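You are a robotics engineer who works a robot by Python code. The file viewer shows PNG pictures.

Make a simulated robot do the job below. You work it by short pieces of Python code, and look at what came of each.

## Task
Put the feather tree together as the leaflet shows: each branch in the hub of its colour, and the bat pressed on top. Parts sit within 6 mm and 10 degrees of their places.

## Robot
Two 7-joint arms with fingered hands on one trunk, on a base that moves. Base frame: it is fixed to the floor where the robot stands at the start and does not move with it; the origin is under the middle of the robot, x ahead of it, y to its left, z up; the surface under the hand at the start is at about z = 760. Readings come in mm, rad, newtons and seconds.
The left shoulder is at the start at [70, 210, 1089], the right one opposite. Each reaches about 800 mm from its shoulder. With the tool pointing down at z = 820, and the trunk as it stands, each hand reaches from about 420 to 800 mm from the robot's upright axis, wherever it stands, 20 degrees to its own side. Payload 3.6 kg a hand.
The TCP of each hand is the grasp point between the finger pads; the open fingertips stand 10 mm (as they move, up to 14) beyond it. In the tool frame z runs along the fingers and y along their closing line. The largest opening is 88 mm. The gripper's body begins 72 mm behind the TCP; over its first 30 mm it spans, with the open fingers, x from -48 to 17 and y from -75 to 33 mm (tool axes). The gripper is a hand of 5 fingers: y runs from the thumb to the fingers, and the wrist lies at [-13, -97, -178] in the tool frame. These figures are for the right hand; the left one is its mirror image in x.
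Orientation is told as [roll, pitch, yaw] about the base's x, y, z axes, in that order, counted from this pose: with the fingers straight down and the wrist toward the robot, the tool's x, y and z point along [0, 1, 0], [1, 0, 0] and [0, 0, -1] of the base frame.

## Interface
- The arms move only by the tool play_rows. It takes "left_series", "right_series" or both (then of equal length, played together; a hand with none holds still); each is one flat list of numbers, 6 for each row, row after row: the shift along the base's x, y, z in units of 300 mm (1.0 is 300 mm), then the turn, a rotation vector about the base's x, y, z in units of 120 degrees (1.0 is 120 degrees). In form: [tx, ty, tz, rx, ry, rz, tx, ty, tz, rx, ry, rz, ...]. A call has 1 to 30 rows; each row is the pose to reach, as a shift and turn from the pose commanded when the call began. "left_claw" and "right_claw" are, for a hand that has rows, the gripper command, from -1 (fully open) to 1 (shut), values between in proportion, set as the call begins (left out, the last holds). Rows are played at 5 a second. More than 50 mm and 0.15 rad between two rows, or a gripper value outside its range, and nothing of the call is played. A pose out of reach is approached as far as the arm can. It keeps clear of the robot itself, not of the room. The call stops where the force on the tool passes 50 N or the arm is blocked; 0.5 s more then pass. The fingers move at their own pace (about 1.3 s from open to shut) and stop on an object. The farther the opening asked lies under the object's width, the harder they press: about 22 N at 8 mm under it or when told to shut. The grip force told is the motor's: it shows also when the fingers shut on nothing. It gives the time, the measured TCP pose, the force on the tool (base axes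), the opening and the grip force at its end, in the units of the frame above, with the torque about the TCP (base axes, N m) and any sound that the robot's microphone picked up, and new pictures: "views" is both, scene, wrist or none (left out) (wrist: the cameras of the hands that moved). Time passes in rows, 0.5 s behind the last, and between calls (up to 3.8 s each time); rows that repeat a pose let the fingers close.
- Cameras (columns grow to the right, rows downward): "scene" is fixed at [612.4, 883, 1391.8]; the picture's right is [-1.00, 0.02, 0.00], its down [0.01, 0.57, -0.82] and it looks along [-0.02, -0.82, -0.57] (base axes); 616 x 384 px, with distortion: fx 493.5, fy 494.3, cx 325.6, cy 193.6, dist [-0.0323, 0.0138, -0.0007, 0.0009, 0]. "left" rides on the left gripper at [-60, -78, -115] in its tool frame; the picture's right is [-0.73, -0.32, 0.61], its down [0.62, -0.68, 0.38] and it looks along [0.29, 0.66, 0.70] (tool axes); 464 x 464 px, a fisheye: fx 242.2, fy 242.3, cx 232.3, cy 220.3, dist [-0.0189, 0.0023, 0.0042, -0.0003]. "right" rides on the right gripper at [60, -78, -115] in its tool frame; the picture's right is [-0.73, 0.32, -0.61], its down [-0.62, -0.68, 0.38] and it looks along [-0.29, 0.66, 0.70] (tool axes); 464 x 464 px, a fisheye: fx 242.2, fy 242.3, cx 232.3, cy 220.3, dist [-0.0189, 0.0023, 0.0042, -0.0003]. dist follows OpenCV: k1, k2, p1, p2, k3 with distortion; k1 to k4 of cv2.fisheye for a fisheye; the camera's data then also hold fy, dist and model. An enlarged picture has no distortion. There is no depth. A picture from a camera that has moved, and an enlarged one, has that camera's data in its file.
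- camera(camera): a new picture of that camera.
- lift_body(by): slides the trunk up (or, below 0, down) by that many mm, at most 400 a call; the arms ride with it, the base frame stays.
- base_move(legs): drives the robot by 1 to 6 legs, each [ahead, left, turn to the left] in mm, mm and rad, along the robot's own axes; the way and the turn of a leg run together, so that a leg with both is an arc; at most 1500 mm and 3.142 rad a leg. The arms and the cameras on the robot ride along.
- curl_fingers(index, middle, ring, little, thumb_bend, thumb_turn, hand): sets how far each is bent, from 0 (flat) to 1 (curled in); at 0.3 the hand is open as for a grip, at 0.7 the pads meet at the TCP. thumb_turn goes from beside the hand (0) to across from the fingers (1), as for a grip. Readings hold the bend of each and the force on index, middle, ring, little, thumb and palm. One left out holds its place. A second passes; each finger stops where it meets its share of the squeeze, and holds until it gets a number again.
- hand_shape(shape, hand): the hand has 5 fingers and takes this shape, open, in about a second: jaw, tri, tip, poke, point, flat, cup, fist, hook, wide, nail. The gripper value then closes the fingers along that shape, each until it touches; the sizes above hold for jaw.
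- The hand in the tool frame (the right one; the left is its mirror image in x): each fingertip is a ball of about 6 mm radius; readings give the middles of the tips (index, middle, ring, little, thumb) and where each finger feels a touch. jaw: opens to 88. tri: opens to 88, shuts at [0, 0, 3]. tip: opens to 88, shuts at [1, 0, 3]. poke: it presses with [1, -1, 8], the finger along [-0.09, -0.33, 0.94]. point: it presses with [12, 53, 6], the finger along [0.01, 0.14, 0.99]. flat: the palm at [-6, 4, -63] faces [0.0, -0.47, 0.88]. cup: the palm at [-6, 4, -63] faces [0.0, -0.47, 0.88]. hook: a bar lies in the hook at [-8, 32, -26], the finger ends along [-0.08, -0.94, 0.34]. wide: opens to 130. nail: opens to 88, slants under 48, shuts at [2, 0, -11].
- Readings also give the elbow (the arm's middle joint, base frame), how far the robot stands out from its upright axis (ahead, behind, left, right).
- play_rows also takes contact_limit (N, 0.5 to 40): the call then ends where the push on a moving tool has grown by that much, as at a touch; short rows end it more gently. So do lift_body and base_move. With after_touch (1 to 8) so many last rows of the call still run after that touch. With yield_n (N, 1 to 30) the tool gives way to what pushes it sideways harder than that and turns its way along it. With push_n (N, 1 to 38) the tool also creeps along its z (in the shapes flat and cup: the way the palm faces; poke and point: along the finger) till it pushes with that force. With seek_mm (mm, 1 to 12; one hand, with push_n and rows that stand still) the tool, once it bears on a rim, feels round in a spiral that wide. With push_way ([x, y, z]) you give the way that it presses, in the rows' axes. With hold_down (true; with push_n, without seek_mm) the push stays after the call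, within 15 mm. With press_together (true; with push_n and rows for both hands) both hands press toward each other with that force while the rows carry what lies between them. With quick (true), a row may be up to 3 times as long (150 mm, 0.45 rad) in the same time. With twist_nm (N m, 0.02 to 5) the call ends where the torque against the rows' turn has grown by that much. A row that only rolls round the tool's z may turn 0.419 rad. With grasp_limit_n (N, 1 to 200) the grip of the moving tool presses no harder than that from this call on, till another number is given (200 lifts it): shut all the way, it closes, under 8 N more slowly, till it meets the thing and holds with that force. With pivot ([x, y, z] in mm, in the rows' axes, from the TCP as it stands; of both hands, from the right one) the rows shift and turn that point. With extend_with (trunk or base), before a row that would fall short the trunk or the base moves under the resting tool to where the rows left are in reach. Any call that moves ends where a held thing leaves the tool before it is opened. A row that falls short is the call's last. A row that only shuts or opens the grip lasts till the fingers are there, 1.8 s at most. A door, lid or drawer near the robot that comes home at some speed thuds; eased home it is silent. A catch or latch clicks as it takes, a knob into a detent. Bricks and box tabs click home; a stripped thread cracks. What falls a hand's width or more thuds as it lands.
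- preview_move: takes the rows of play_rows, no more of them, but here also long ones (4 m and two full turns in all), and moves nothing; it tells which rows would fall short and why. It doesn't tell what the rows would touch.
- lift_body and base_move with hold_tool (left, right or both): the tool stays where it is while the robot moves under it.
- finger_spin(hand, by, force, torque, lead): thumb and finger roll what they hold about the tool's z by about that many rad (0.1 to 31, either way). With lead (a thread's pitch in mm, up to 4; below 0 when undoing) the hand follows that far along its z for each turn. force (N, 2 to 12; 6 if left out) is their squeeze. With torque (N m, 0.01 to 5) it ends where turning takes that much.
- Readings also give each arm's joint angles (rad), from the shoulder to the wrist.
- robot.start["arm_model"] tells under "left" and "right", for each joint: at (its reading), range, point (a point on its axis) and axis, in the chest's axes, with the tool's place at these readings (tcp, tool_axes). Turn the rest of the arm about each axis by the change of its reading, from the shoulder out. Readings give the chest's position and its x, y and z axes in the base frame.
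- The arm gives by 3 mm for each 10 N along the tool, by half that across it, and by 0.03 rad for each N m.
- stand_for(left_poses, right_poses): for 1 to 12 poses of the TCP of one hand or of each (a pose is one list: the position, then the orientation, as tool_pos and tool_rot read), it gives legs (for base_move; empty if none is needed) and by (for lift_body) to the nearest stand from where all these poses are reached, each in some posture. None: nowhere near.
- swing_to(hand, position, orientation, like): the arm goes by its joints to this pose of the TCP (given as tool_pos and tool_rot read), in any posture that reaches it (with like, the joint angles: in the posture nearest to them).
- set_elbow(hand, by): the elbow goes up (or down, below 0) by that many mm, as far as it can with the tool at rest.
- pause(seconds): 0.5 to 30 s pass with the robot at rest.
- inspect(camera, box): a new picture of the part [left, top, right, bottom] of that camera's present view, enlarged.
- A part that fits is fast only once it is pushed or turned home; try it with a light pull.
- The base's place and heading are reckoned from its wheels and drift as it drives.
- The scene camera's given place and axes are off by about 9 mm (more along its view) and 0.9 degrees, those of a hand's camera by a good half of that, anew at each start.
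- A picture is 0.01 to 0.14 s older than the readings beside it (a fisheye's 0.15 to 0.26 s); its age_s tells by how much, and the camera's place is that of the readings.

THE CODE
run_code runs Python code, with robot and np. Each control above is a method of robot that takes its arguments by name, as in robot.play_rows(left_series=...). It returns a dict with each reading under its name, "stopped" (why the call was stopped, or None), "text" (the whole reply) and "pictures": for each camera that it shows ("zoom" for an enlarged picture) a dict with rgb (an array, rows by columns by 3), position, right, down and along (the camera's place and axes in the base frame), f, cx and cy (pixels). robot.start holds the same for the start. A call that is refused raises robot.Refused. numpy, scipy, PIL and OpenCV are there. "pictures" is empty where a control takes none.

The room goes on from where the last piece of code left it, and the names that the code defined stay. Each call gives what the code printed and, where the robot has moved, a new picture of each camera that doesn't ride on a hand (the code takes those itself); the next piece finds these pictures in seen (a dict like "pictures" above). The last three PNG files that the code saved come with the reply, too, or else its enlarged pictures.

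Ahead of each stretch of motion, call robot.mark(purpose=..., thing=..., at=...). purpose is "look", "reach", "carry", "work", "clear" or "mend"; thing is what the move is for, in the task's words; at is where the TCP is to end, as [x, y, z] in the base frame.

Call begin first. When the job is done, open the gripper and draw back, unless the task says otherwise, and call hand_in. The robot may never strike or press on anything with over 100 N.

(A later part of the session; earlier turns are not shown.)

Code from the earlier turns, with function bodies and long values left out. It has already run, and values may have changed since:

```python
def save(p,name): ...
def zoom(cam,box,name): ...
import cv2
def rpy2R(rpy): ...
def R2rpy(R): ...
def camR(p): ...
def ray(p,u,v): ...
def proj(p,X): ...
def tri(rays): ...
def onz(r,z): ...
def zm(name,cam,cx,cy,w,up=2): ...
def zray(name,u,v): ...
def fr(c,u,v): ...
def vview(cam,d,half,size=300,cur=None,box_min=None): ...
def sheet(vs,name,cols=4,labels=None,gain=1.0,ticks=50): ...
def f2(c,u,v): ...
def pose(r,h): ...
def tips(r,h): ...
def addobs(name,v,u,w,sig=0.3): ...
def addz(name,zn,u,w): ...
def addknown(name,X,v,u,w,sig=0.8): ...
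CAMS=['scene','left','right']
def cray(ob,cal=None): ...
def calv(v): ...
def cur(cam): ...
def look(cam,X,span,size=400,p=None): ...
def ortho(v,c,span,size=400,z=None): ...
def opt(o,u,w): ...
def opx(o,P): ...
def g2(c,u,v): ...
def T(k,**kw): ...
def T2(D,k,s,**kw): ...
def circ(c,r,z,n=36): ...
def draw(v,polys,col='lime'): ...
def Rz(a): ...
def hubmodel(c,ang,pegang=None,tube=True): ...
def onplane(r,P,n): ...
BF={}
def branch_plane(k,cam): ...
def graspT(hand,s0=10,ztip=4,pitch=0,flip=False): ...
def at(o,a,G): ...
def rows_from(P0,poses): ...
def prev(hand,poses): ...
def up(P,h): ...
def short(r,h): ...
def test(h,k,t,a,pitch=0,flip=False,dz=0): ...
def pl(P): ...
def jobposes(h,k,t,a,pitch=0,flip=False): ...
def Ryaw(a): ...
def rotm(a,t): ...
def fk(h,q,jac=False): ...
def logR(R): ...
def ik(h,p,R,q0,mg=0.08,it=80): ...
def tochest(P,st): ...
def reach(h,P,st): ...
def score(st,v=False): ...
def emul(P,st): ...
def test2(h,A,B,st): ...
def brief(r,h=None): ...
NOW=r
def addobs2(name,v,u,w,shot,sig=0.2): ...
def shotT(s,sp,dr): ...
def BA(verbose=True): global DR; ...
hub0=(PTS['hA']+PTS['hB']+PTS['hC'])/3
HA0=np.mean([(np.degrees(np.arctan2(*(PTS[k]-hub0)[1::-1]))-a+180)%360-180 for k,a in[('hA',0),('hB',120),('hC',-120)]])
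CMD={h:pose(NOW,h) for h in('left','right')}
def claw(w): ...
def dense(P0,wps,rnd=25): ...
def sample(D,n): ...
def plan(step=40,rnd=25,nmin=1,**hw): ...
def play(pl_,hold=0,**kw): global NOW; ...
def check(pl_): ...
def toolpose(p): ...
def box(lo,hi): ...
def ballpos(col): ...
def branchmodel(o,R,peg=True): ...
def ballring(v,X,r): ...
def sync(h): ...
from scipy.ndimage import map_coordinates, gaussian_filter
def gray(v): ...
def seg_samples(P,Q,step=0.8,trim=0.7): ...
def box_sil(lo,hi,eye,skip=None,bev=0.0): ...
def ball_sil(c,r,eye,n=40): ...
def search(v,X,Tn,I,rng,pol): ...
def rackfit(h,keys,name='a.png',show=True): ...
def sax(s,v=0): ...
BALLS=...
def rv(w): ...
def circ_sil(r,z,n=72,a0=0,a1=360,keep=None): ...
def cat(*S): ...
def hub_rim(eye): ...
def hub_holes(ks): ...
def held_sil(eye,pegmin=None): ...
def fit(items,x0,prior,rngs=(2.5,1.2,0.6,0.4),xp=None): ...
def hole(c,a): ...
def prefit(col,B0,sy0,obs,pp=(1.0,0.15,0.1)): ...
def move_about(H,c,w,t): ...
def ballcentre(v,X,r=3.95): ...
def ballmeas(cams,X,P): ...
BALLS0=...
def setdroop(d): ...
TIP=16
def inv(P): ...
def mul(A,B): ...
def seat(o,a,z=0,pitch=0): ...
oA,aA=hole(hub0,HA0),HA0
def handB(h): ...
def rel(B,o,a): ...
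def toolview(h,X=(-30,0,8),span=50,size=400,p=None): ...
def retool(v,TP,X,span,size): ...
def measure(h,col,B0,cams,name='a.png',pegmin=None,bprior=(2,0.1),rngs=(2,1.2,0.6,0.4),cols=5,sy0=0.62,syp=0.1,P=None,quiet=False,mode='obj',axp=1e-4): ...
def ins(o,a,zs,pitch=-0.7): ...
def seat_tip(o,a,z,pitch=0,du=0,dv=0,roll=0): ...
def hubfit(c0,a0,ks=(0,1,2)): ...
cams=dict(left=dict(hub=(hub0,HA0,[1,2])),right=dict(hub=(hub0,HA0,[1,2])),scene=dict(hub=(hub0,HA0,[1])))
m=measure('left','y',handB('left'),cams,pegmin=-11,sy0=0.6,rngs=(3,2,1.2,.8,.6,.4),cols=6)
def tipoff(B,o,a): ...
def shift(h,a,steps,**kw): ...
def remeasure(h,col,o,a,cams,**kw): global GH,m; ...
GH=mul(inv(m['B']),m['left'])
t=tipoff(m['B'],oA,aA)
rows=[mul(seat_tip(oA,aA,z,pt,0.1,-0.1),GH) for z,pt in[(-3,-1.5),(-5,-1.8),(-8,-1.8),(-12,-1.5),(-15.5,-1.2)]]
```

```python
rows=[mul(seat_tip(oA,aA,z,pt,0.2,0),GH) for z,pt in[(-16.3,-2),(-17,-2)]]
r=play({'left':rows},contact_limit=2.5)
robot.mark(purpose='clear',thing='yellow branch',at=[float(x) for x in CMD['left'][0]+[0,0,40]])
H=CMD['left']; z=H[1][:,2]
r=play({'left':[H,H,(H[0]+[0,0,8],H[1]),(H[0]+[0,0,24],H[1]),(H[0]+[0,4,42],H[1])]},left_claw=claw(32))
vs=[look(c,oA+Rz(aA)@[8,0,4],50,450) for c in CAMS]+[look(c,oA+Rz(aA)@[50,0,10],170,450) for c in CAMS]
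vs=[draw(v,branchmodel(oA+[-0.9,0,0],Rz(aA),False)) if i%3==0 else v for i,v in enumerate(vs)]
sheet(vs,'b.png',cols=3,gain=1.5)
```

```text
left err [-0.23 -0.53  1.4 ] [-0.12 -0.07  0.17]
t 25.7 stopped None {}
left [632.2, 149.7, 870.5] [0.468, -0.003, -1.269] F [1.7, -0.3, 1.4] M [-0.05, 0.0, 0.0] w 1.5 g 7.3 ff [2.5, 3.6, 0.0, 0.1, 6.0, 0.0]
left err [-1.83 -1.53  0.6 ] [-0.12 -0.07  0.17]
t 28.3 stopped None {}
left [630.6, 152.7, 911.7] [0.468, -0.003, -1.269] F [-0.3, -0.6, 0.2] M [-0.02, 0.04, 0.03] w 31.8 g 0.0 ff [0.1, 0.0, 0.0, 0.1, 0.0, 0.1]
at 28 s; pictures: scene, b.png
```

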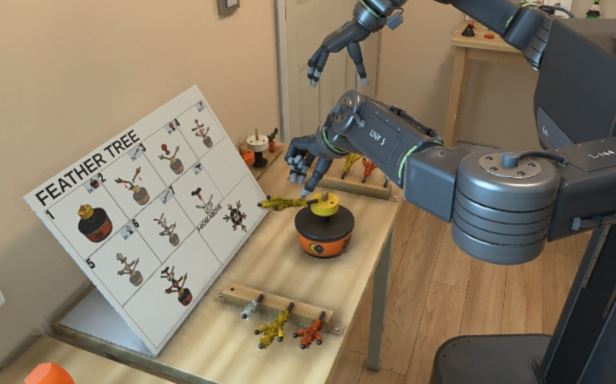

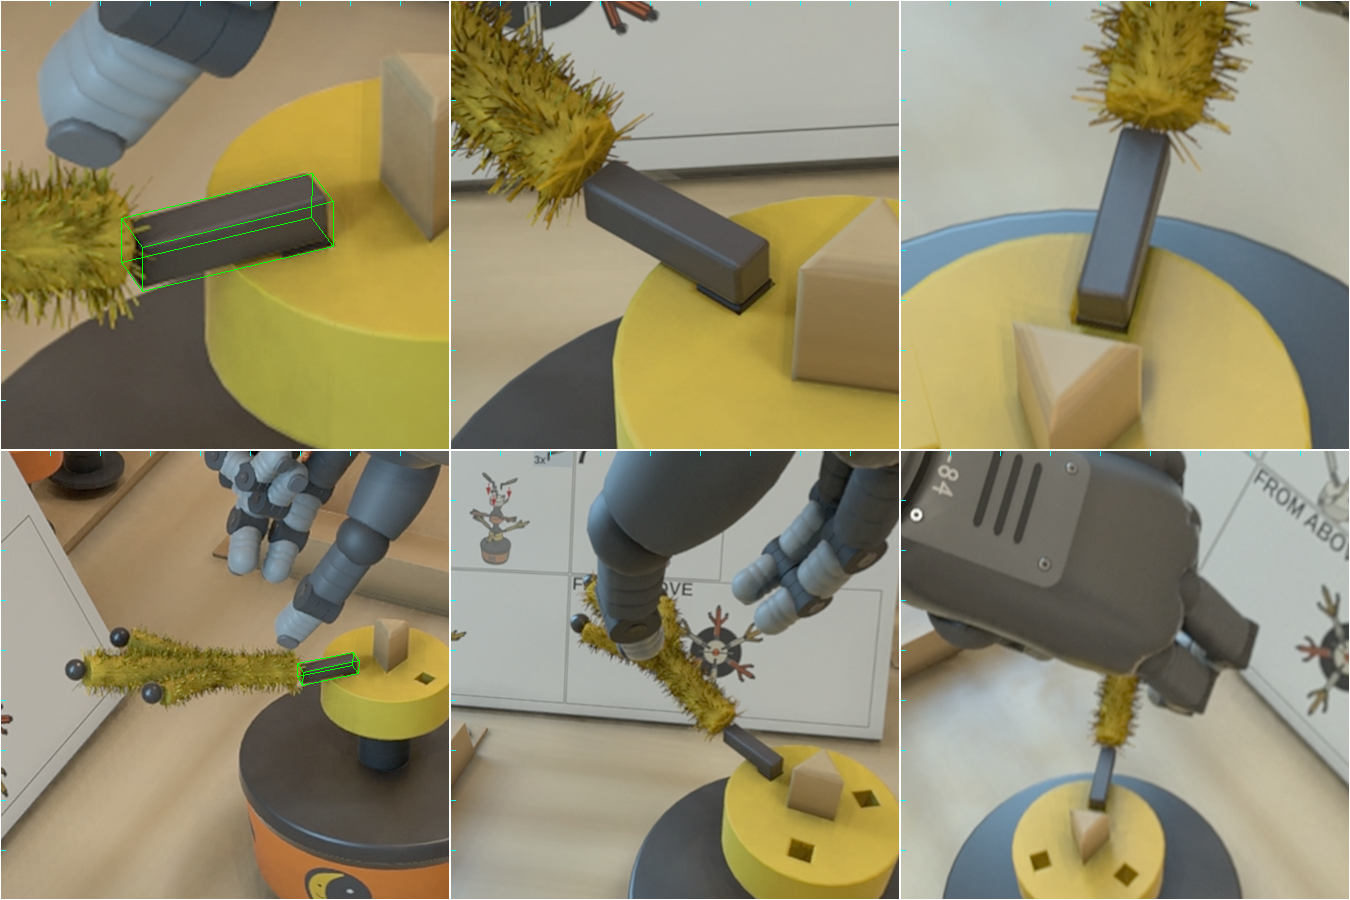

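```python
c,aa,info,v=hubfit(hub0,HA0,(1,)); print(c-hub0,aa-HA0,info)
HUB=c.copy(); HANG=HA0+0.5*(aa-HA0)
G=graspT('left',s0=10.5,ztip=3.0); A=at(*BF['Ly2'],G)
CMD['right']=pose(NOW,'right')
H=CMD['left']
p=plan(left=[(H[0]+[5,50,20],H[1]),up(A,70),up(A,14)],right=[(np.array([560,-150,1000.]),Ryaw(15))],step=42); check(p)
robot.mark(purpose='reach',thing='yellow branch',at=[float(x) for x in A[0]])
r=play(p,left_claw=claw(27)); print(r['left_fingertips'])
```

```text
[-0.88 -0.16  0.  ] 1.1007420070226388 {'n': 124, 'inl': 0.94, 'med': 0.054}
{'left': 13, 'right': 13} ['every row is in reach']
left err [-3.08 -0.41  0.41] [ 0.15  0.06 -0.03]
right err [-1.9  0.  -0.4] [ 0.25  0.18 -0.05]
t 32.2 stopped None {}
left [652.7, 350.6, 811.1] [0.229, 0.002, -0.37] F [0.2, -0.4, -0.2] M [-0.02, -0.02, -0.05] w 27.5 g 0.1 ff [0.0, 0.0, 0.1, 0.0, 0.1, 0.0]
right [558.1, -150.0, 999.6] [0.005, 0.002, 0.261] F [-0.3, 0.2, -0.6] M [0.0, 0.05, 0.01] w 87.5 g 0.1 ff [0.1, 0.0, 0.1, 0.1, 0.0, 0.0]
[[-8.0, 19.9, 3.3], [7.2, 19.6, 3.8], [21.2, -5.3, -45.8], [31.2, -6.2, -51.6], [0.3, -20.5, 2.5]]
at 32 s; pictures: scene, 787_zoom.png
```

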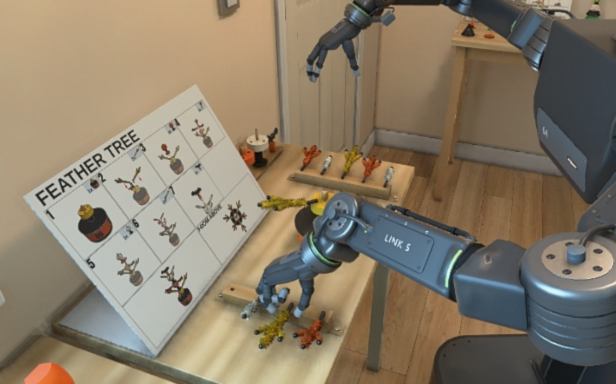

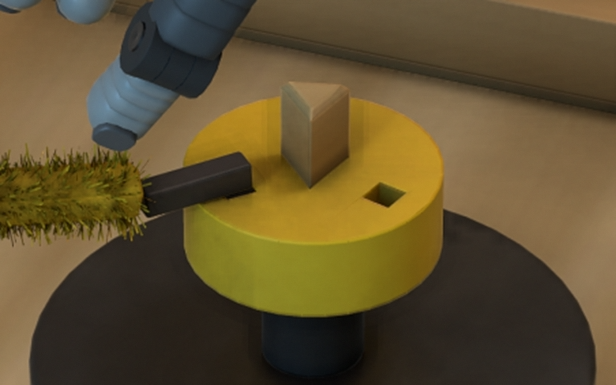

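```python
def rackfit(h,keys,balls=(),name='a.png'):
    p=cur(h); TP=toolpose(p); items=[];vs=[]
    def mk(o,R): return lambda x:(rv(x[3:])@R,TP[0]+rv(x[3:])@(o-TP[0])+x[:3])
    for k in keys:
        o,a=BF[k]; R=Rz(a)
        try:
            v=look(h,o+R@[8,0,3],40,300,p); vs.append(v)
            items.append((v,mk(o,R),lambda eye:box_sil([-3,-3,0.2],[20,3,6.2],eye,skip=lambda X:(X[:,0]>17)|((X[:,2]<1)&(X[:,0]<14)),bev=0.12),1))
        except Exception as e: print(k,e)
    for k,i in balls:
        o,a=BF[k]; R=Rz(a); b=BALLS0[k[1]][i]
        try: v=look(h,o+R@b,24,300,p); vs.append(v); items.append((v,mk(o,R),lambda eye,b=b:ball_sil(b,3.97,eye),1))
        except Exception as e: print(k,i,e)
    x,info=fit(items,np.zeros(6),np.array([1.5,1.5,1.5,.002,.002,.002]),(3,2,1.2,.6,.4))
    if name: sheet(vs,name,cols=min(len(vs),5),gain=1.4)
    Q=rv(x[3:]); true=(TP[0]-Q.T@x[:3],Q.T@TP[1]); print('fit',x[:3],np.degrees(x[3:]),info,'true-cmd',true[0]-CMD[h][0]); save(p,'w.png'); return true
TT=rackfit('left',['Ly2','Lw','Lo'],[('Lw',0),('Lo',0),('Lo',1),('Lo',2),('Ly2',0),('Ly2',2)])
```

```text
fit [ 0.21 -0.26  1.24] [0.   0.04 0.03] {'n': 220, 'inl': 0.76, 'med': 0.1} true-cmd [-3.9   1.17 -0.35]
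at 32 s; pictures: a.png, w.png
```

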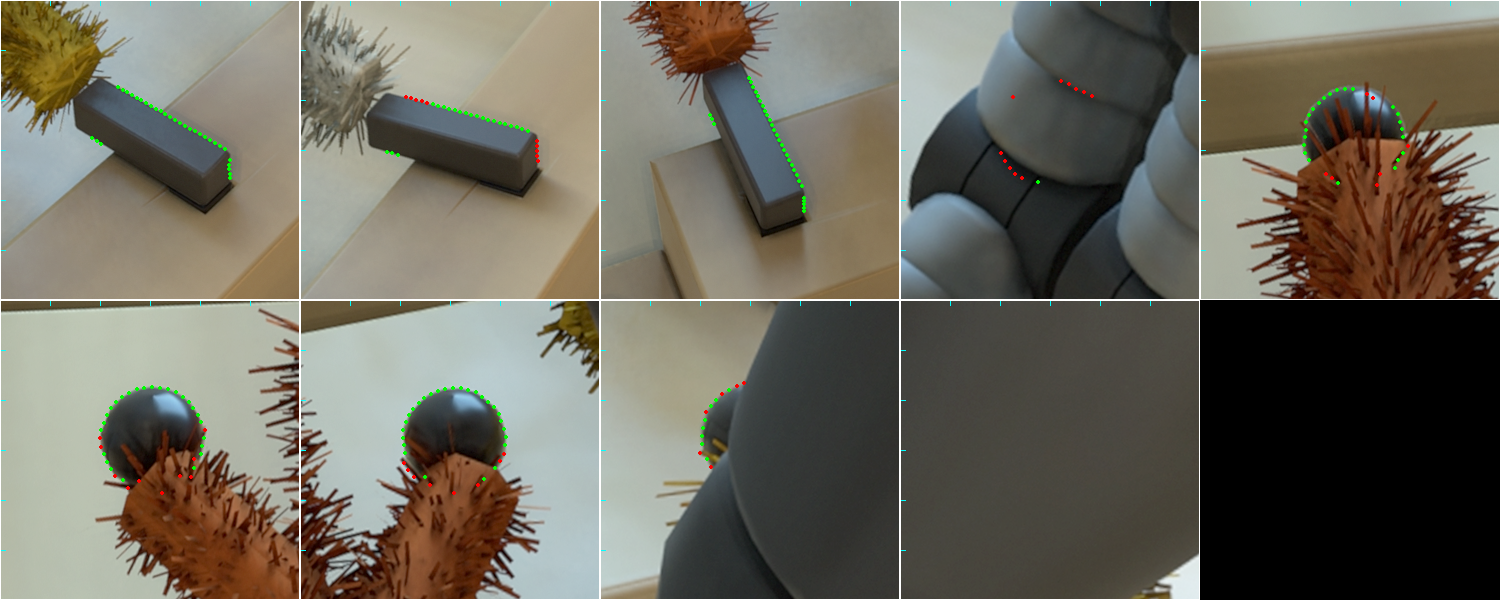

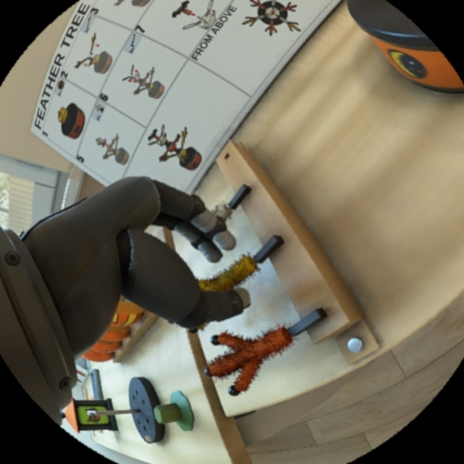

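```python
CMD['left']=TT
r=play({'left':[up(A,9),up(A,3),A]})
TT=rackfit('left',['Ly2','Lw','Lo'],[('Lo',0),('Lo',1),('Lo',2)],name=None); print('in tool axes',A[1].T@(TT[0]-A[0]),np.degrees(logR(A[1].T@TT[1])))
o,a=BF['Ly2']; tp=TT[0]+np.array(NOW['left_fingertips'])@TT[1].T
v=look('scene',o+Rz(a)@[28,0,10],70,600); v=draw(v,[ballring(v,tp[i],6) for i in(0,1,4)],'red'); v=draw(v,branchmodel(o,Rz(a),False)+[o+np.array([sax(0),sax(60)])@Rz(a).T])
sheet([v,toolview('left',(-10,0,3),60,600)],'a.png',cols=2,gain=1.4)
```

```text
left err [ 1.42 -1.91  0.41] [-0.25  0.28  0.43]
t 33.2 stopped None {}
left [657.2, 349.1, 797.1] [0.221, 0.003, -0.362] F [0.4, 0.0, 0.1] M [-0.02, -0.02, -0.03] w 27.5 g 0.0 ff [0.1, 0.0, 0.0, 0.1, 0.0, 0.0]
fit [-0.53 -1.6  -0.05] [ 0.01  0.14 -0.16] {'n': 193, 'inl': 0.83, 'med': 0.083} true-cmd [1.14 0.27 1.22]
in tool axes [ 0.92  0.97 -1.04] [-0.03 -0.04 -0.23]
at 33 s; pictures: scene, w.png, a.png
```

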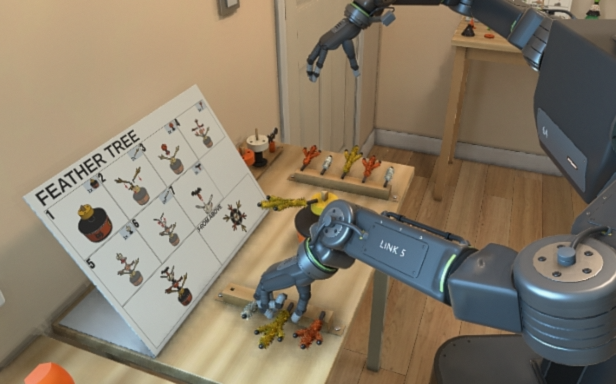

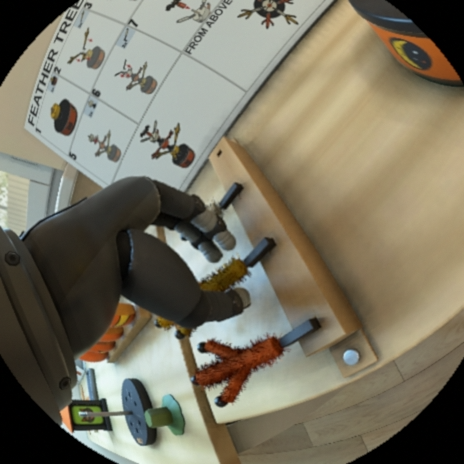

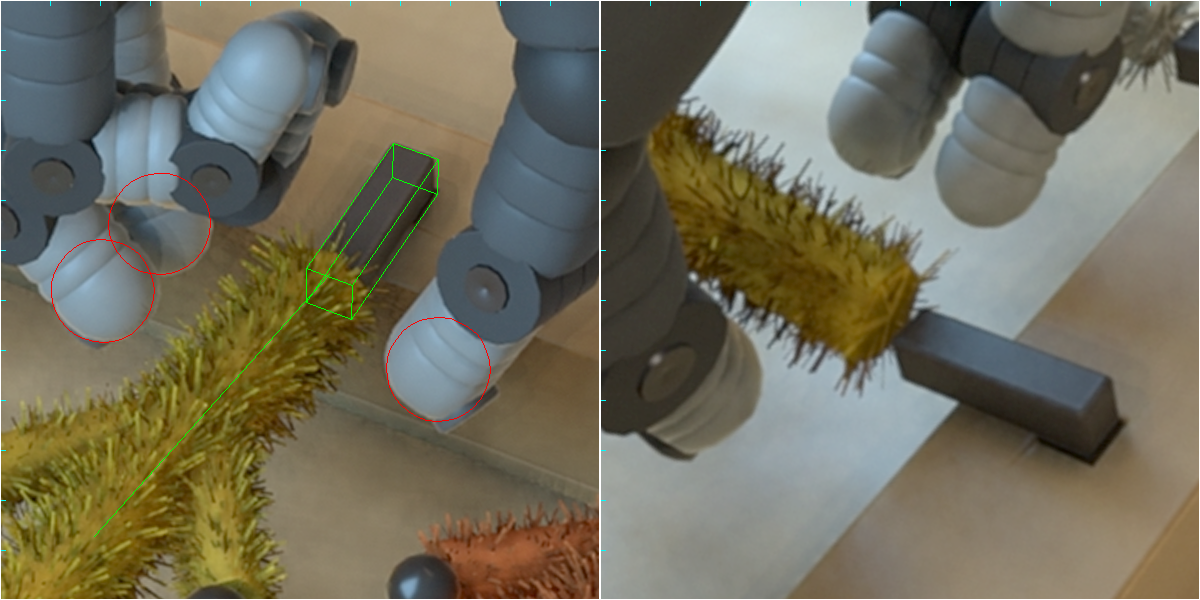

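```python
CMD['left']=TT
def tshift(P,d): return P[0]+P[1]@np.array(d,float),P[1]
rows=[tshift(A,(0,0.4,0)),tshift(A,(0,0.4,0.5)),tshift(A,(0,0.4,1.0)),tshift(A,(0,0.4,1.2))]
r=play({'left':rows},hold=1,left_claw=1,grasp_limit_n=6.5); print(r['left_fingertips'],r['left_touch'],r.get('left_mean force'))
o,a=BF['Ly2']
GH=mul(inv((o,Rz(a))),CMD['left'])
cams=dict(left=dict(rack=['Lw','Lo']),scene=dict(bar=False,balls=[0,1,2]))
remeasure('left','y',o,a,cams,pegmin=0,sy0=0.8,B0=(o,Rz(a)@rv(np.radians([0,1,0]))))
def axis_in_tool(GH):
    T=inv(GH); a0=T[0]+T[1]@sax(2); a1=T[0]+T[1]@(sax(19)+[0,0,0.3]); print('stem axis in tool',a0,a1)
axis_in_tool(GH)
```

```text
left err [ 1.85 -1.91 -1.02] [-0.1   0.35 -0.09]
t 34.8 stopped None {}
left [658.1, 349.2, 794.5] [0.223, 0.005, -0.371] F [0.1, -0.2, -0.2] M [-0.03, 0.0, 0.0] w 10.9 g 6.6 ff [2.5, 2.9, 0.1, 0.0, 5.3, 0.1]
[[-7.1, 9.8, 3.5], [7.8, 7.6, 3.7], [21.0, -6.1, -49.1], [30.5, -6.6, -53.6], [-0.9, -13.0, 2.4]] [[-7.0, 4.6, 3.1], [7.4, 3.9, 3.0], None, None, [-0.3, -8.9, 2.4]] None
left cam err [-0.57 -0.68  0.19] [-0.04  0.01  0.07]
scene cam err [ 0.   -0.03  0.03] [ 0. -0. -0.]
{'n': 138, 'inl': 0.78, 'med': 0.046} branch change [-2.27 -1.13  1.74] [0.82 4.24 1.78] sy 0.826 axis [-0.  0.] tool y in branch [ 1.88 -4.2 ]
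  seat: origin [-1.9   1.43  1.93] peg tip [ -2.41   2.61 -14.02] rot [4.24 1.76 1.81]
hand [-1.74 -0.36 -0.96] [-0.01  0.19 -0.45]
slip [-0.16 -2.13 -1.79] [-4.06 -1.7  -2.27] hand in branch [29.66 -2.53  8.82]
stem axis in tool [-7.99 -2.34 -0.34] [ 9.08 -2.72 -0.14]
at 35 s; pictures: scene, a.png
```

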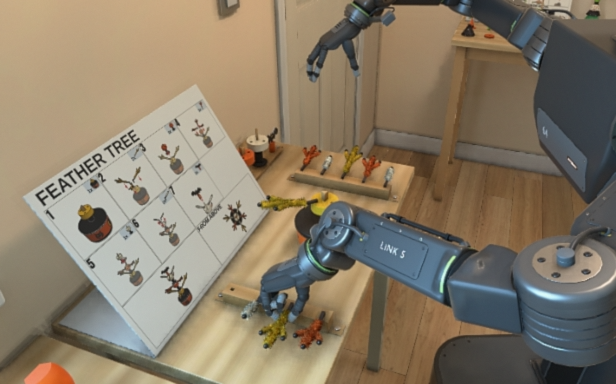

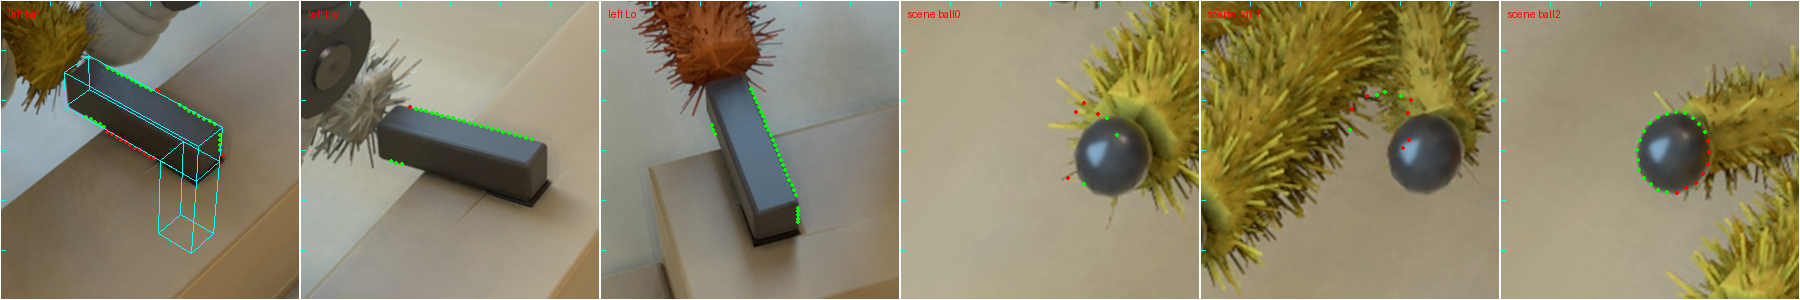

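```python
def findball(cam,X,P=None,span=36,sy=0.85):
    v=look(cam,X,span,240,P); a=v['rgb'].astype(float); mx=a.max(2); mn=a.min(2)
    score=((a[...,0]-a[...,2]<12)&(a.mean(2)<0.62*np.median(a.mean(2))+15)).astype(np.float32)
    r=3.6*240/span; k=int(r*1.5)+1; yy,xx=np.mgrid[-k:k+1,-k:k+1]; d=np.hypot(xx,yy); K=(d<r)/np.sum(d<r)-0.7*((d>r*1.15)&(d<r*1.5))/np.sum((d>r*1.15)&(d<r*1.5))
    c=cv2.filter2D(score,-1,K.astype(np.float32)); c=gaussian_filter(c,1.5); yy,xx=np.mgrid[:240,:240]; c2=c-0.15*(np.hypot(xx-120,yy-120)/120)**2; j,i=np.unravel_index(np.argmax(c2),c.shape)
    return v,(float(i),float(j)),float(c[j,i])
def ballinit(col,B0,sy0,cam='scene',idx=(0,1,2),P=None,pp=(0.7,0.08,0.05)):
    obs=[]
    for i in idx:
        v,uv,s=findball(cam,B0[0]+B0[1]@(BALLS[col][i]*[1,sy0,1]),P)
        if s>0.4: obs.append((v,uv,BALLS[col][i]))
        else: print('ball',i,'not found',s)
    return prefit(col,B0,sy0,obs,pp)
Bi,syi=ballinit('y',(o,Rz(a)),0.9); rel(Bi,o,a)
CMD['left']=rows[-1]; GH=mul(inv((o,Rz(a))),CMD['left'])
cams=dict(left=dict(rack=['Lw','Lo']),scene=dict(bar=False,balls=[0,1,2]))
remeasure('left','y',o,a,cams,pegmin=0,sy0=syi,B0=Bi,rngs=(2,1.2,.6,.4),bprior=(0.7,0.05)); axis_in_tool(GH)
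```

```text
prefit cost 0.4 sy 0.923
  seat: origin [ 0.05 -0.03 -0.03] peg tip [  0.07  -0.05 -16.03] rot [-0.1  -0.07  3.42]
left cam err [-0.77 -1.12  0.34] [-0.02  0.06 -0.01]
scene cam err [-0.02  0.04 -0.05] [ 0. -0. -0.]
{'n': 174, 'inl': 0.91, 'med': 0.052} branch change [ 0.01 -0.26 -0.11] [0.14 0.06 0.17] sy 0.918 axis [-0.  0.] tool y in branch [ 3.59 -0.  ]
  seat: origin [-0.18 -0.16 -0.17] peg tip [ -0.12  -0.16 -16.17] rot [-0.   -0.19  3.59]
hand [-1.26 -0.39 -1.11] [-0.04  0.14 -0.38]
slip [-1.15 -2.03 -1.03] [ 0.12  0.27 -3.97] hand in branch [28.68 -2.43  9.58]
stem axis in tool [-7.29 -1.95  1.06] [ 9.73 -3.1   0.68]
at 35 s; pictures: a.png
```

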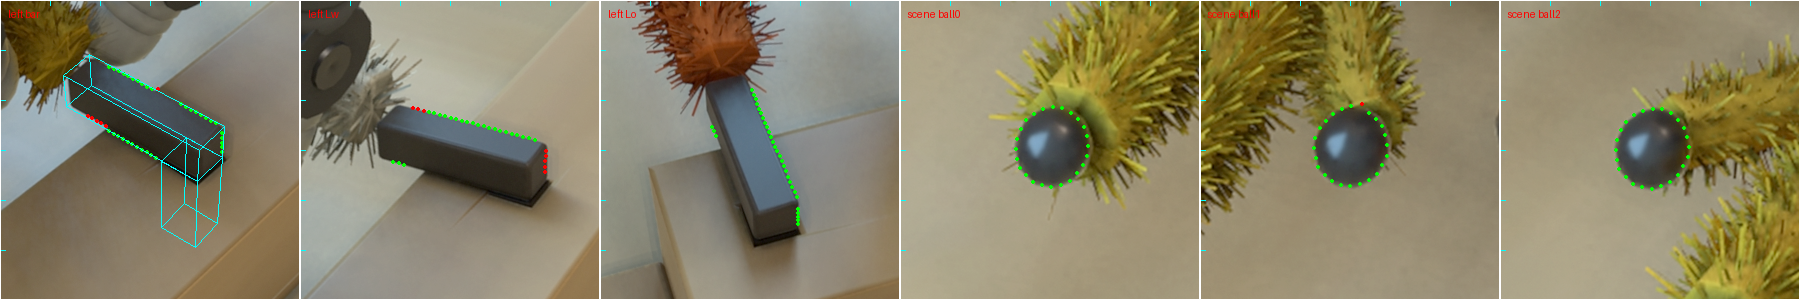

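```python
oB,aB=hole(HUB,HA0+120),HA0+120
def extract(h,o,a,top=22,pitch=1.6):
    rows=[mul(seat_tip(o,a,z-TIP,pitch),GH) for z in(0.4,3,7,12,17,top)]
    return play({h:rows},contact_limit=4)
robot.mark(purpose='carry',thing='yellow branch',at=[float(x) for x in mul(seat(oB,aB),GH)[0]])
r=extract('left',o,a); print(r['left_fingertips'],r['left_touch'])
Bi,syi=ballinit('y',handB('left'),m['sy']); rel(Bi,o,a)
remeasure('left','y',o,a,cams,pegmin=-12,sy0=syi,B0=Bi,rngs=(3,2,1.2,.6,.4),bprior=(1.5,0.05)); axis_in_tool(GH)
```

```text
left err [ 1.32 -0.87  0.43] [0.   0.19 0.56]
t 36.5 stopped None {}
left [659.3, 349.1, 816.1] [0.193, 0.003, -0.429] F [0.4, -0.3, -0.2] M [0.03, 0.01, -0.01] w 9.8 g 7.3 ff [2.1, 2.4, 0.0, 0.0, 4.3, 0.0]
[[-5.6, 7.8, 3.1], [7.3, 6.8, 2.7], [21.4, -4.8, -53.9], [29.8, -6.2, -57.4], [-0.7, -12.1, 2.3]] [[-7.4, 4.3, 1.8], [6.6, 2.4, 1.8], None, None, [0.3, -7.0, 1.1]]
prefit cost 5.7 sy 0.764
  seat: origin [ 0.32 -0.09 22.1 ] peg tip [-0.81 -0.43  6.15] rot [-1.24  4.03 -0.1 ]
left cam err [-1.29 -1.04  2.69] [-0.08 -0.02 -0.02]
scene cam err [ 0.09 -0.08  0.08] [ 0.  0. -0.]
{'n': 203, 'inl': 0.93, 'med': 0.074} branch change [0.07 0.48 0.72] [-0.13 -0.52  0.27] sy 0.749 axis [-0. -0.] tool y in branch [4.05 2.05]
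  seat: origin [ 0.8  -0.07 22.81] peg tip [-0.31 -0.56  6.85] rot [-1.78  3.96  0.15]
hand [ 1.14  0.24 -1.56] [0.16 0.08 0.4 ]
slip [ 0.53  0.   -1.21] [ 1.88 -2.49  0.28] hand in branch [29.21 -2.42  8.37]
stem axis in tool [-7.54 -1.9  -0.48] [ 9.49 -3.11 -0.12]
at 37 s; pictures: scene, a.png
```

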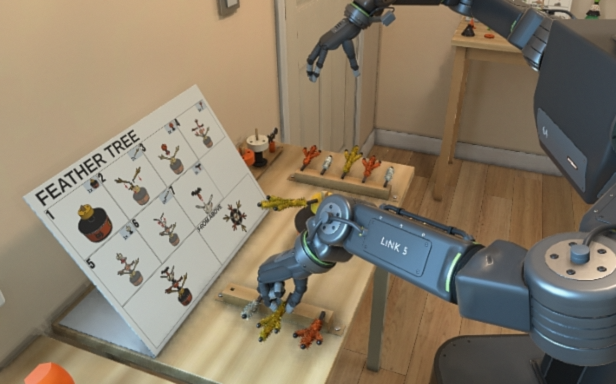

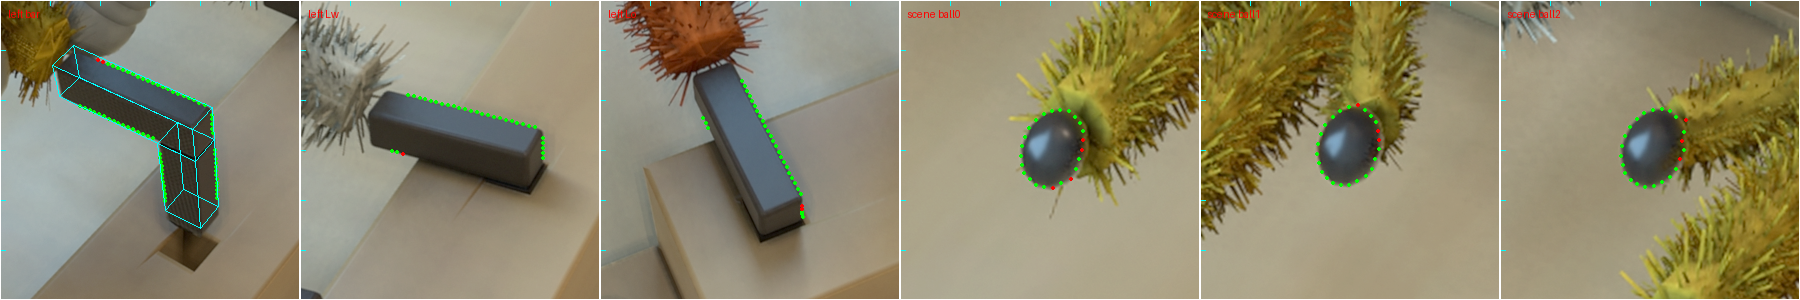

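```python
Ht=mul(seat_tip(oB,aB,5,-2,0.4),GH); H=CMD['left']
p=plan(left=[(H[0]+[-10,-10,65],H[1]),up(Ht,26),Ht],step=42); check(p)
r=play(p,left_claw=1,grasp_limit_n=9.5); print(r['left_fingertips'],r['left_touch'])
B0=handB('left')
vs=[look(c,oB+[0,0,10],70,450) for c in CAMS]; vs=[draw(v,branchmodel(*B0)+hubmodel(HUB,HA0,tube=False)) for v in vs]
v2=[look(c,B0[0]+B0[1]@[60,0,10],160,450) for c in ['scene','right']]
for v in v2: v['marks']=[(proj(v,B0[0]+B0[1]@(b*[1,.7,1]))[0],'red') for b in BALLS['y']]
sheet(vs+v2,'a.png',cols=3,gain=1.4)
```

```text
{'left': 16} ['every row is in reach']
left err [-0.4  -2.61  3.85] [ 0.18 -0.39 -0.17]
t 40.3 stopped None {}
left [551.9, 158.9, 898.6] [0.295, 0.033, 0.869] F [-0.9, 0.1, -0.2] M [0.0, 0.02, -0.02] w 7.4 g 9.6 ff [3.3, 3.8, 0.0, 0.1, 7.1, 0.0]
[[-7.2, 7.1, 2.6], [6.6, 6.7, 2.3], [21.0, -3.5, -55.7], [31.0, -5.0, -59.2], [0.2, -9.8, 2.2]] [[-7.5, 2.4, 2.1], [7.9, 1.5, 2.0], None, None, [0.0, -6.2, 1.1]]
at 40 s; pictures: scene, a.png
```

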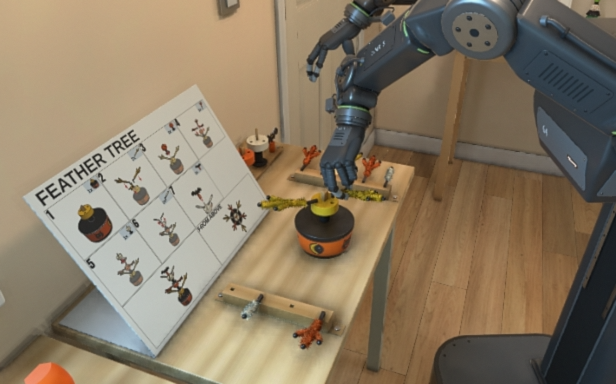

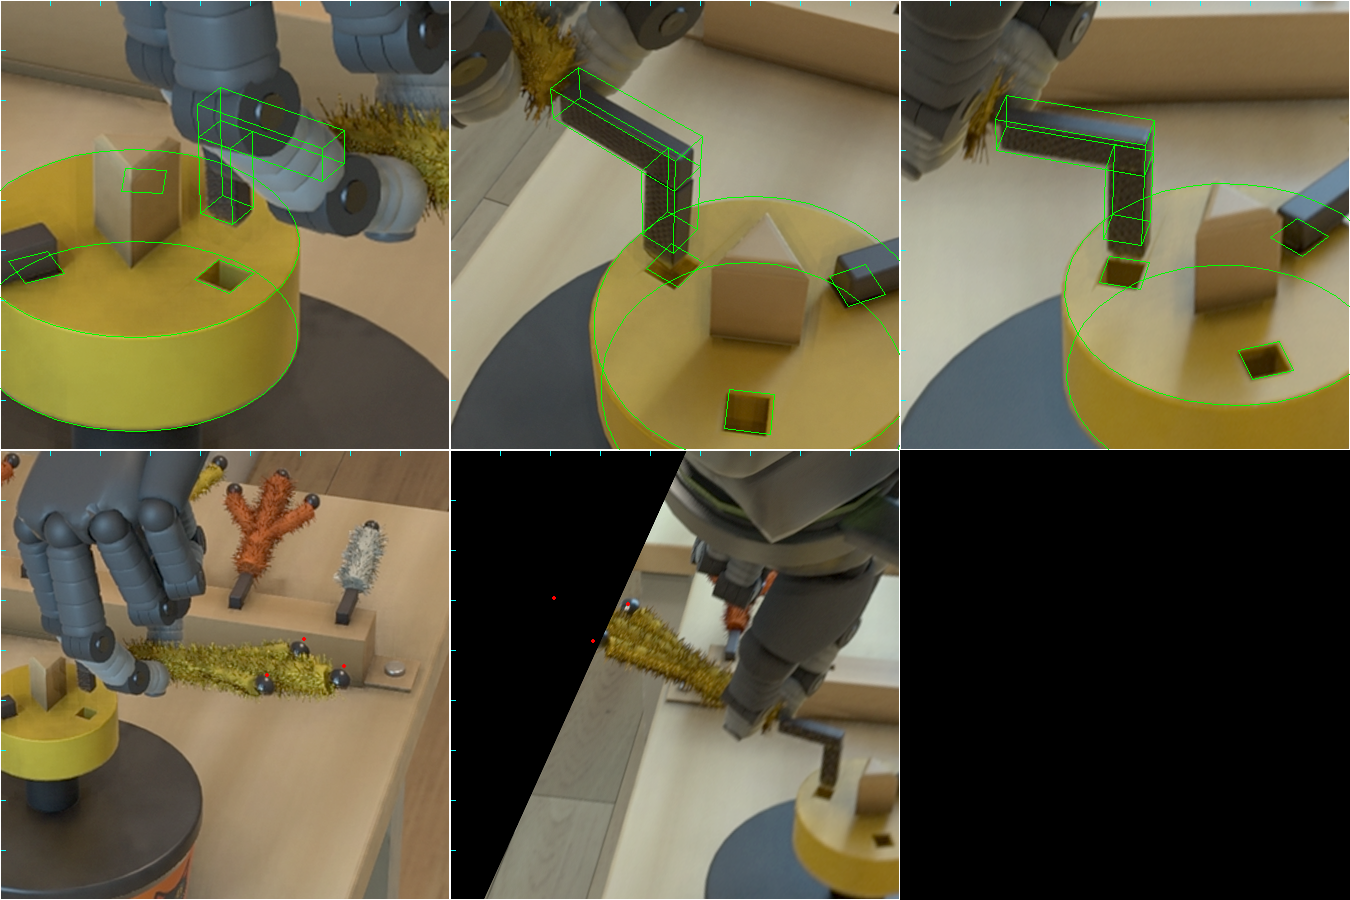

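```python
def measure(h,col,B0,cams,name='a.png',pegmin=None,bprior=(2,0.1),rngs=(2,1.2,0.6,0.4),cols=5,sy0=0.62,syp=0.1,P=None,quiet=False):
    names=list(cams); P=P or {c:cur(c) for c in names}; items=[];vs=[];lb=[]
    piv={c:(toolpose(P[c])[0] if c!='scene' else np.array(B0[0])) for c in names}
    def ctf(x,c):
        i=9+6*names.index(c); Q=rv(x[i+3:i+6]); return Q,piv[c]-Q@piv[c]+x[i:i+3]
    def btf(x): Q=rv(x[3:6]); g=B0[0]+B0[1]@[15,0,3]; return Q@B0[1],g+Q@(B0[0]-g)+x[:3]
    def stf(x):
        R,t=btf(x); return R@np.diag([1,sy0+x[6],1]),t
    def comp(a,b): return a[0]@b[0],a[0]@b[1]+a[1]
    R_,t_=stf(np.zeros(9))
    for c,s in cams.items():
        def add(X,span,tf,sils,label):
            try: v=look(c,X,span,300,P[c])
            except Exception as e: print(c,label,e); return
            vs.append(v); lb.append(c+' '+label)
            for sil,pol in sils: items.append((v,tf,sil,pol))
        tfb=lambda x,c=c:comp(ctf(x,c),stf(x))
        def sil(e,keep=s.get('keep')):
            X,Tn,I=held_sil(e,pegmin)
            if keep: k=keep(X); X,Tn,I=X[k],Tn[k],I[k]
            return X,Tn,I
        if s.get('bar',True): add(t_+R_@[6,0,-3],42,tfb,[(sil,1)],'bar')
        for i in s.get('balls',[]): b=BALLS[col][i]; add(t_+R_@b,30,tfb,[(lambda e,b=b:ball_sil(b,3.95,e,24),1)],'ball%d'%i)
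        for k in s.get('rack',[]):
            o,a=BF[k]; R=Rz(a); tf=lambda x,c=c,o=o,R=R:comp(ctf(x,c),(R,o))
            add(o+R@[8,0,3],40,tf,[(lambda eye:box_sil([-3,-3,0.2],[20,3,6.2],eye,skip=lambda X:(X[:,0]>17)|((X[:,2]<1)&(X[:,0]<14)),bev=0.12),1)],k)
        for k,i in s.get('rballs',[]):
            o,a=BF[k]; R=Rz(a); tf=lambda x,c=c,o=o,R=R:comp(ctf(x,c),(R,o)); b=BALLS0[k[1]][i]; add(o+R@b,24,tf,[(lambda e,b=b:ball_sil(b,3.97,e,24),1)],k)
        if 'hub' in s:
            o,a,ks=s['hub']; tf=lambda x,c=c,o=o,a=a:comp(ctf(x,c),(Rz(a+np.degrees(x[7])),o))
            add(o-[0,0,6],66,tf,[(hub_rim,0)]+([(lambda e,ks=ks:hub_holes(ks),1)] if ks else []),'hub')
    prior=np.array([bprior[0]]*3+[bprior[1]]*3+[syp,0.02,1e-3]+sum([[1.5]*3+[.002]*3 if c!='scene' else [0.5,0.5,0.3]+[.0002]*3 for c in names],[]))
    x,info=fit(items,np.zeros(len(prior)),prior,rngs)
    Rb,tb=btf(x); out=dict(B=(tb,Rb),info=info,views=vs,x=x,sy=sy0+x[6],P=P,da=np.degrees(x[7])); Rs,ts=stf(x); out['S']=(ts,Rs)
    for v,l in zip(vs,lb):
        c=l.split()[0]; Q,t=ctf(x,c)
        if l.endswith('bar'): v['lines']=draw(v,[q@Q.T+t for q in branchmodel(ts,Rs)],'cyan')['lines']
    for c in names:
        Q,t=ctf(x,c); i=9+6*names.index(c); out['ctf',c]=(Q,t)
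        if not quiet: print(c,'cam err',x[i:i+3],np.degrees(x[i+3:i+6]))
        if c!='scene': TP=toolpose(P[c]); out[c]=(Q.T@(TP[0]-t),Q.T@TP[1])
    if name: sheet(vs,name,cols=min(cols,len(vs)),labels=lb,gain=1.4)
    print(info,'branch change',x[:3],np.degrees(x[3:6]),'sy',round(sy0+x[6],3),'hub turn',round(out['da'],2))
    return out
Bi,syi=ballinit('y',handB('left'),0.7,pp=(1.5,.08,.05)); rel(Bi,oB,aB)
camsB=dict(left=dict(hub=(HUB,HA0,[1,2])),right=dict(hub=(HUB,HA0,[1,2])),scene=dict(hub=(HUB,HA0,[]),balls=[0,1,2],keep=lambda X:X[:,2]<-7))
remeasure('left','y',oB,aB,camsB,pegmin=-13,sy0=syi,B0=Bi,cols=5); axis_in_tool(GH)
```

```text
prefit cost 220.5 sy 0.926
  seat: origin [16.42  5.47 15.62] peg tip [17.59 -0.49  0.82] rot [-20.97  -7.84 -18.42]
left cam err [-0.76 -0.71  0.21] [-0.08  0.02 -0.03]
right cam err [-0.32 -0.07 -0.19] [0.06 0.04 0.04]
scene cam err [0.05 0.26 0.17] [-0. -0.  0.]
{'n': 474, 'inl': 0.8, 'med': 0.058} branch change [0.36 0.8  0.27] [ 1.31 -3.02 -1.15] sy 0.866 hub turn 0.34
  seat: origin [16.51  4.62 16.14] peg tip [17.14 -2.08  1.62] rot [-24.14  -6.48 -19.08]
hand [-0.18 -1.11 -1.62] [ 0.11  0.06 -0.16]
slip [-14.44  -5.2    3.71] [23.98  4.61 18.37] hand in branch [14.78 -7.62 12.08]
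stem axis in tool [ 7.07 -2.74  8.85] [23.94 -0.87  6.99]
at 40 s; pictures: a.png
```

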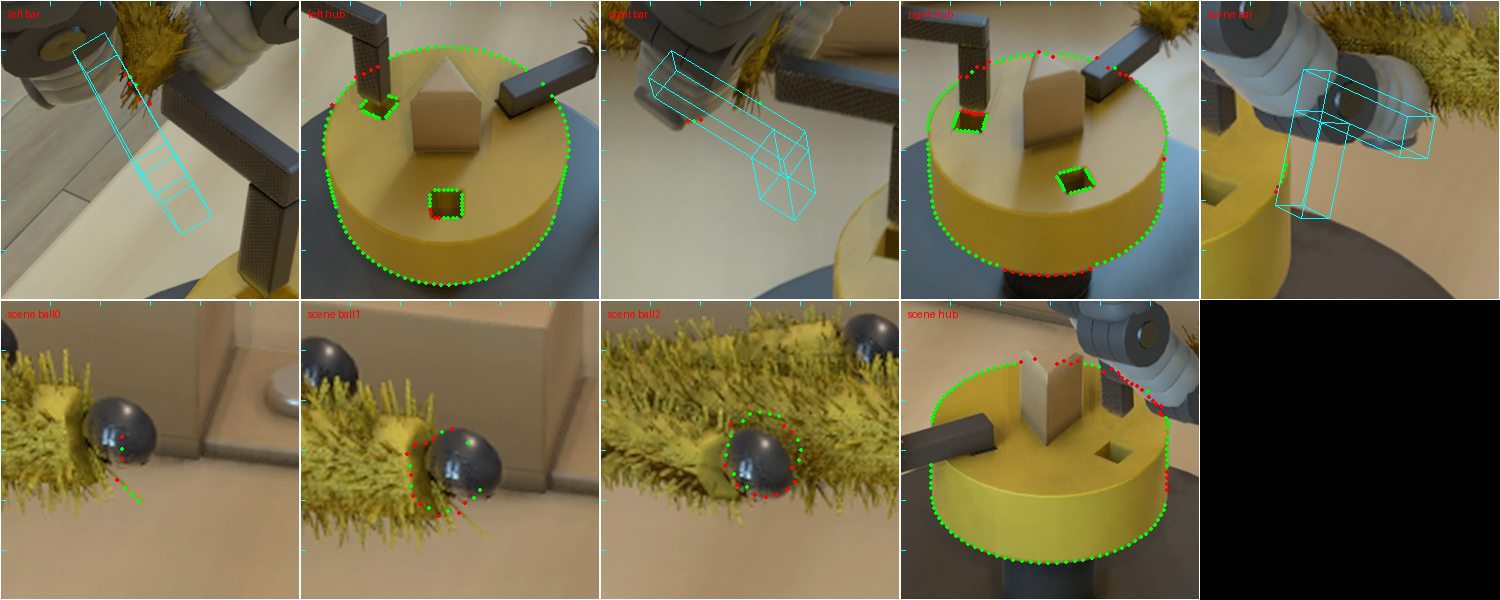

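```python
def ballinit(col,B0,sy0,cam='scene',idx=None,P=None,pp=(1.0,0.08,0.05)):
    obs=[]; idx=range(len(BALLS[col])) if idx is None else idx
    for i in idx:
        v,uv,s=findball(cam,B0[0]+B0[1]@(BALLS[col][i]*[1,sy0,1]),P,span=26)
        if s>0.35: obs.append((v,uv,BALLS[col][i]))
        else: print('ball',i,'not found',s)
    return prefit(col,B0,sy0,obs,pp)
Bi,syi=prefit('y',B0,0.7,[(v2[0],(339,229),BALLS['y'][0]),(v2[0],(298,199),BALLS['y'][1]),(v2[0],(264,235),BALLS['y'][2])],(1.5,.08,.05)); rel(Bi,oB,aB)
GH=mul(inv(B0),CMD['left'])
remeasure('left','y',oB,aB,camsB,pegmin=-13,sy0=syi,B0=Bi,cols=5); axis_in_tool(GH)
```

```text
prefit cost 2.0 sy 0.63
  seat: origin [-2.39  2.14 25.22] peg tip [-2.45  2.98  9.24] rot [ 2.98  0.21 -0.89]
left cam err [-0.69 -0.68  0.27] [-0.1   0.08 -0.07]
right cam err [-0.21 -0.15 -0.27] [0.08 0.05 0.06]
scene cam err [0.03 0.34 0.23] [-0. -0.  0.]
{'n': 613, 'inl': 0.8, 'med': 0.063} branch change [-0.57 -0.15 -0.28] [ 1.15 -0.7  -0.8 ] sy 0.61 hub turn 0.29
  seat: origin [-2.01  2.75 24.89] peg tip [-2.02  3.21  8.9 ] rot [ 1.64  0.06 -1.69]
hand [ 0.04  0.06 -0.06] [ 0.02 -0.06  0.04]
slip [0.49 0.72 1.03] [-2.05 -1.83  1.59] hand in branch [29.47 -2.8   7.78]
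stem axis in tool [-7.53 -2.51 -1.45] [ 9.5  -3.15 -0.51]
at 40 s; pictures: a.png
```

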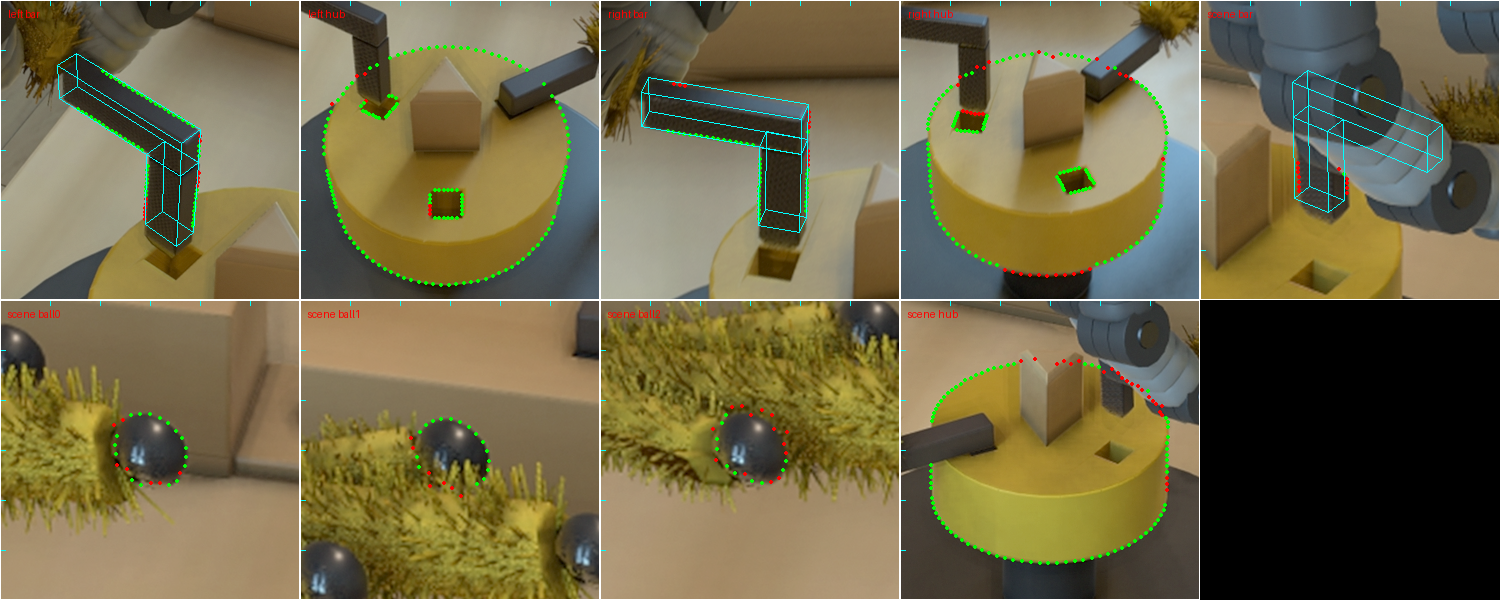

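```python
aB=HA0+120+0.3; oB=hole(HUB,aB)
def hover(h,o,a,z=2.0,pitch=-2,du=0.4,dv=0,hold=1):
    Ht=mul(seat_tip(o,a,z,pitch,du,dv),GH); return play(plan(step=6,**{h:[Ht]}),hold=hold)
r=hover('left',oB,aB)
remeasure('left','y',oB,aB,camsB,pegmin=-12,cols=5); axis_in_tool(GH)
```

```text
left err [ 0.56 -1.39  0.44] [-0.61 -0.02  0.25]
t 41.4 stopped None {}
left [552.7, 160.4, 891.6] [0.327, 0.012, 0.906] F [0.4, 0.2, -0.8] M [0.04, -0.03, -0.03] w 7.4 g 9.5 ff [3.4, 3.8, 0.0, 0.1, 7.1, 0.1]
left cam err [0.68 0.6  1.35] [-0.03  0.03  0.01]
right cam err [-0.03 -0.06 -0.48] [ 0.07  0.07 -0.02]
scene cam err [0.05 0.25 0.16] [-0. -0.  0.]
{'n': 609, 'inl': 0.81, 'med': 0.058} branch change [ 0.34 -1.45  0.44] [-0.76 -0.49 -0.47] sy 0.586 hub turn 0.5
  seat: origin [-1.34  1.11 18.65] peg tip [-1.02  1.2   2.65] rot [ 0.32 -1.16 -0.48]
hand [-0.96  0.66 -0.04] [-0.42 -0.01  0.09]
slip [ 0.12 -0.16 -0.25] [ 0.02 -0.58  0.56] hand in branch [29.59 -2.96  7.52]
stem axis in tool [-7.53 -2.75 -1.79] [ 9.49 -3.22 -0.68]
at 41 s; pictures: scene, a.png
```

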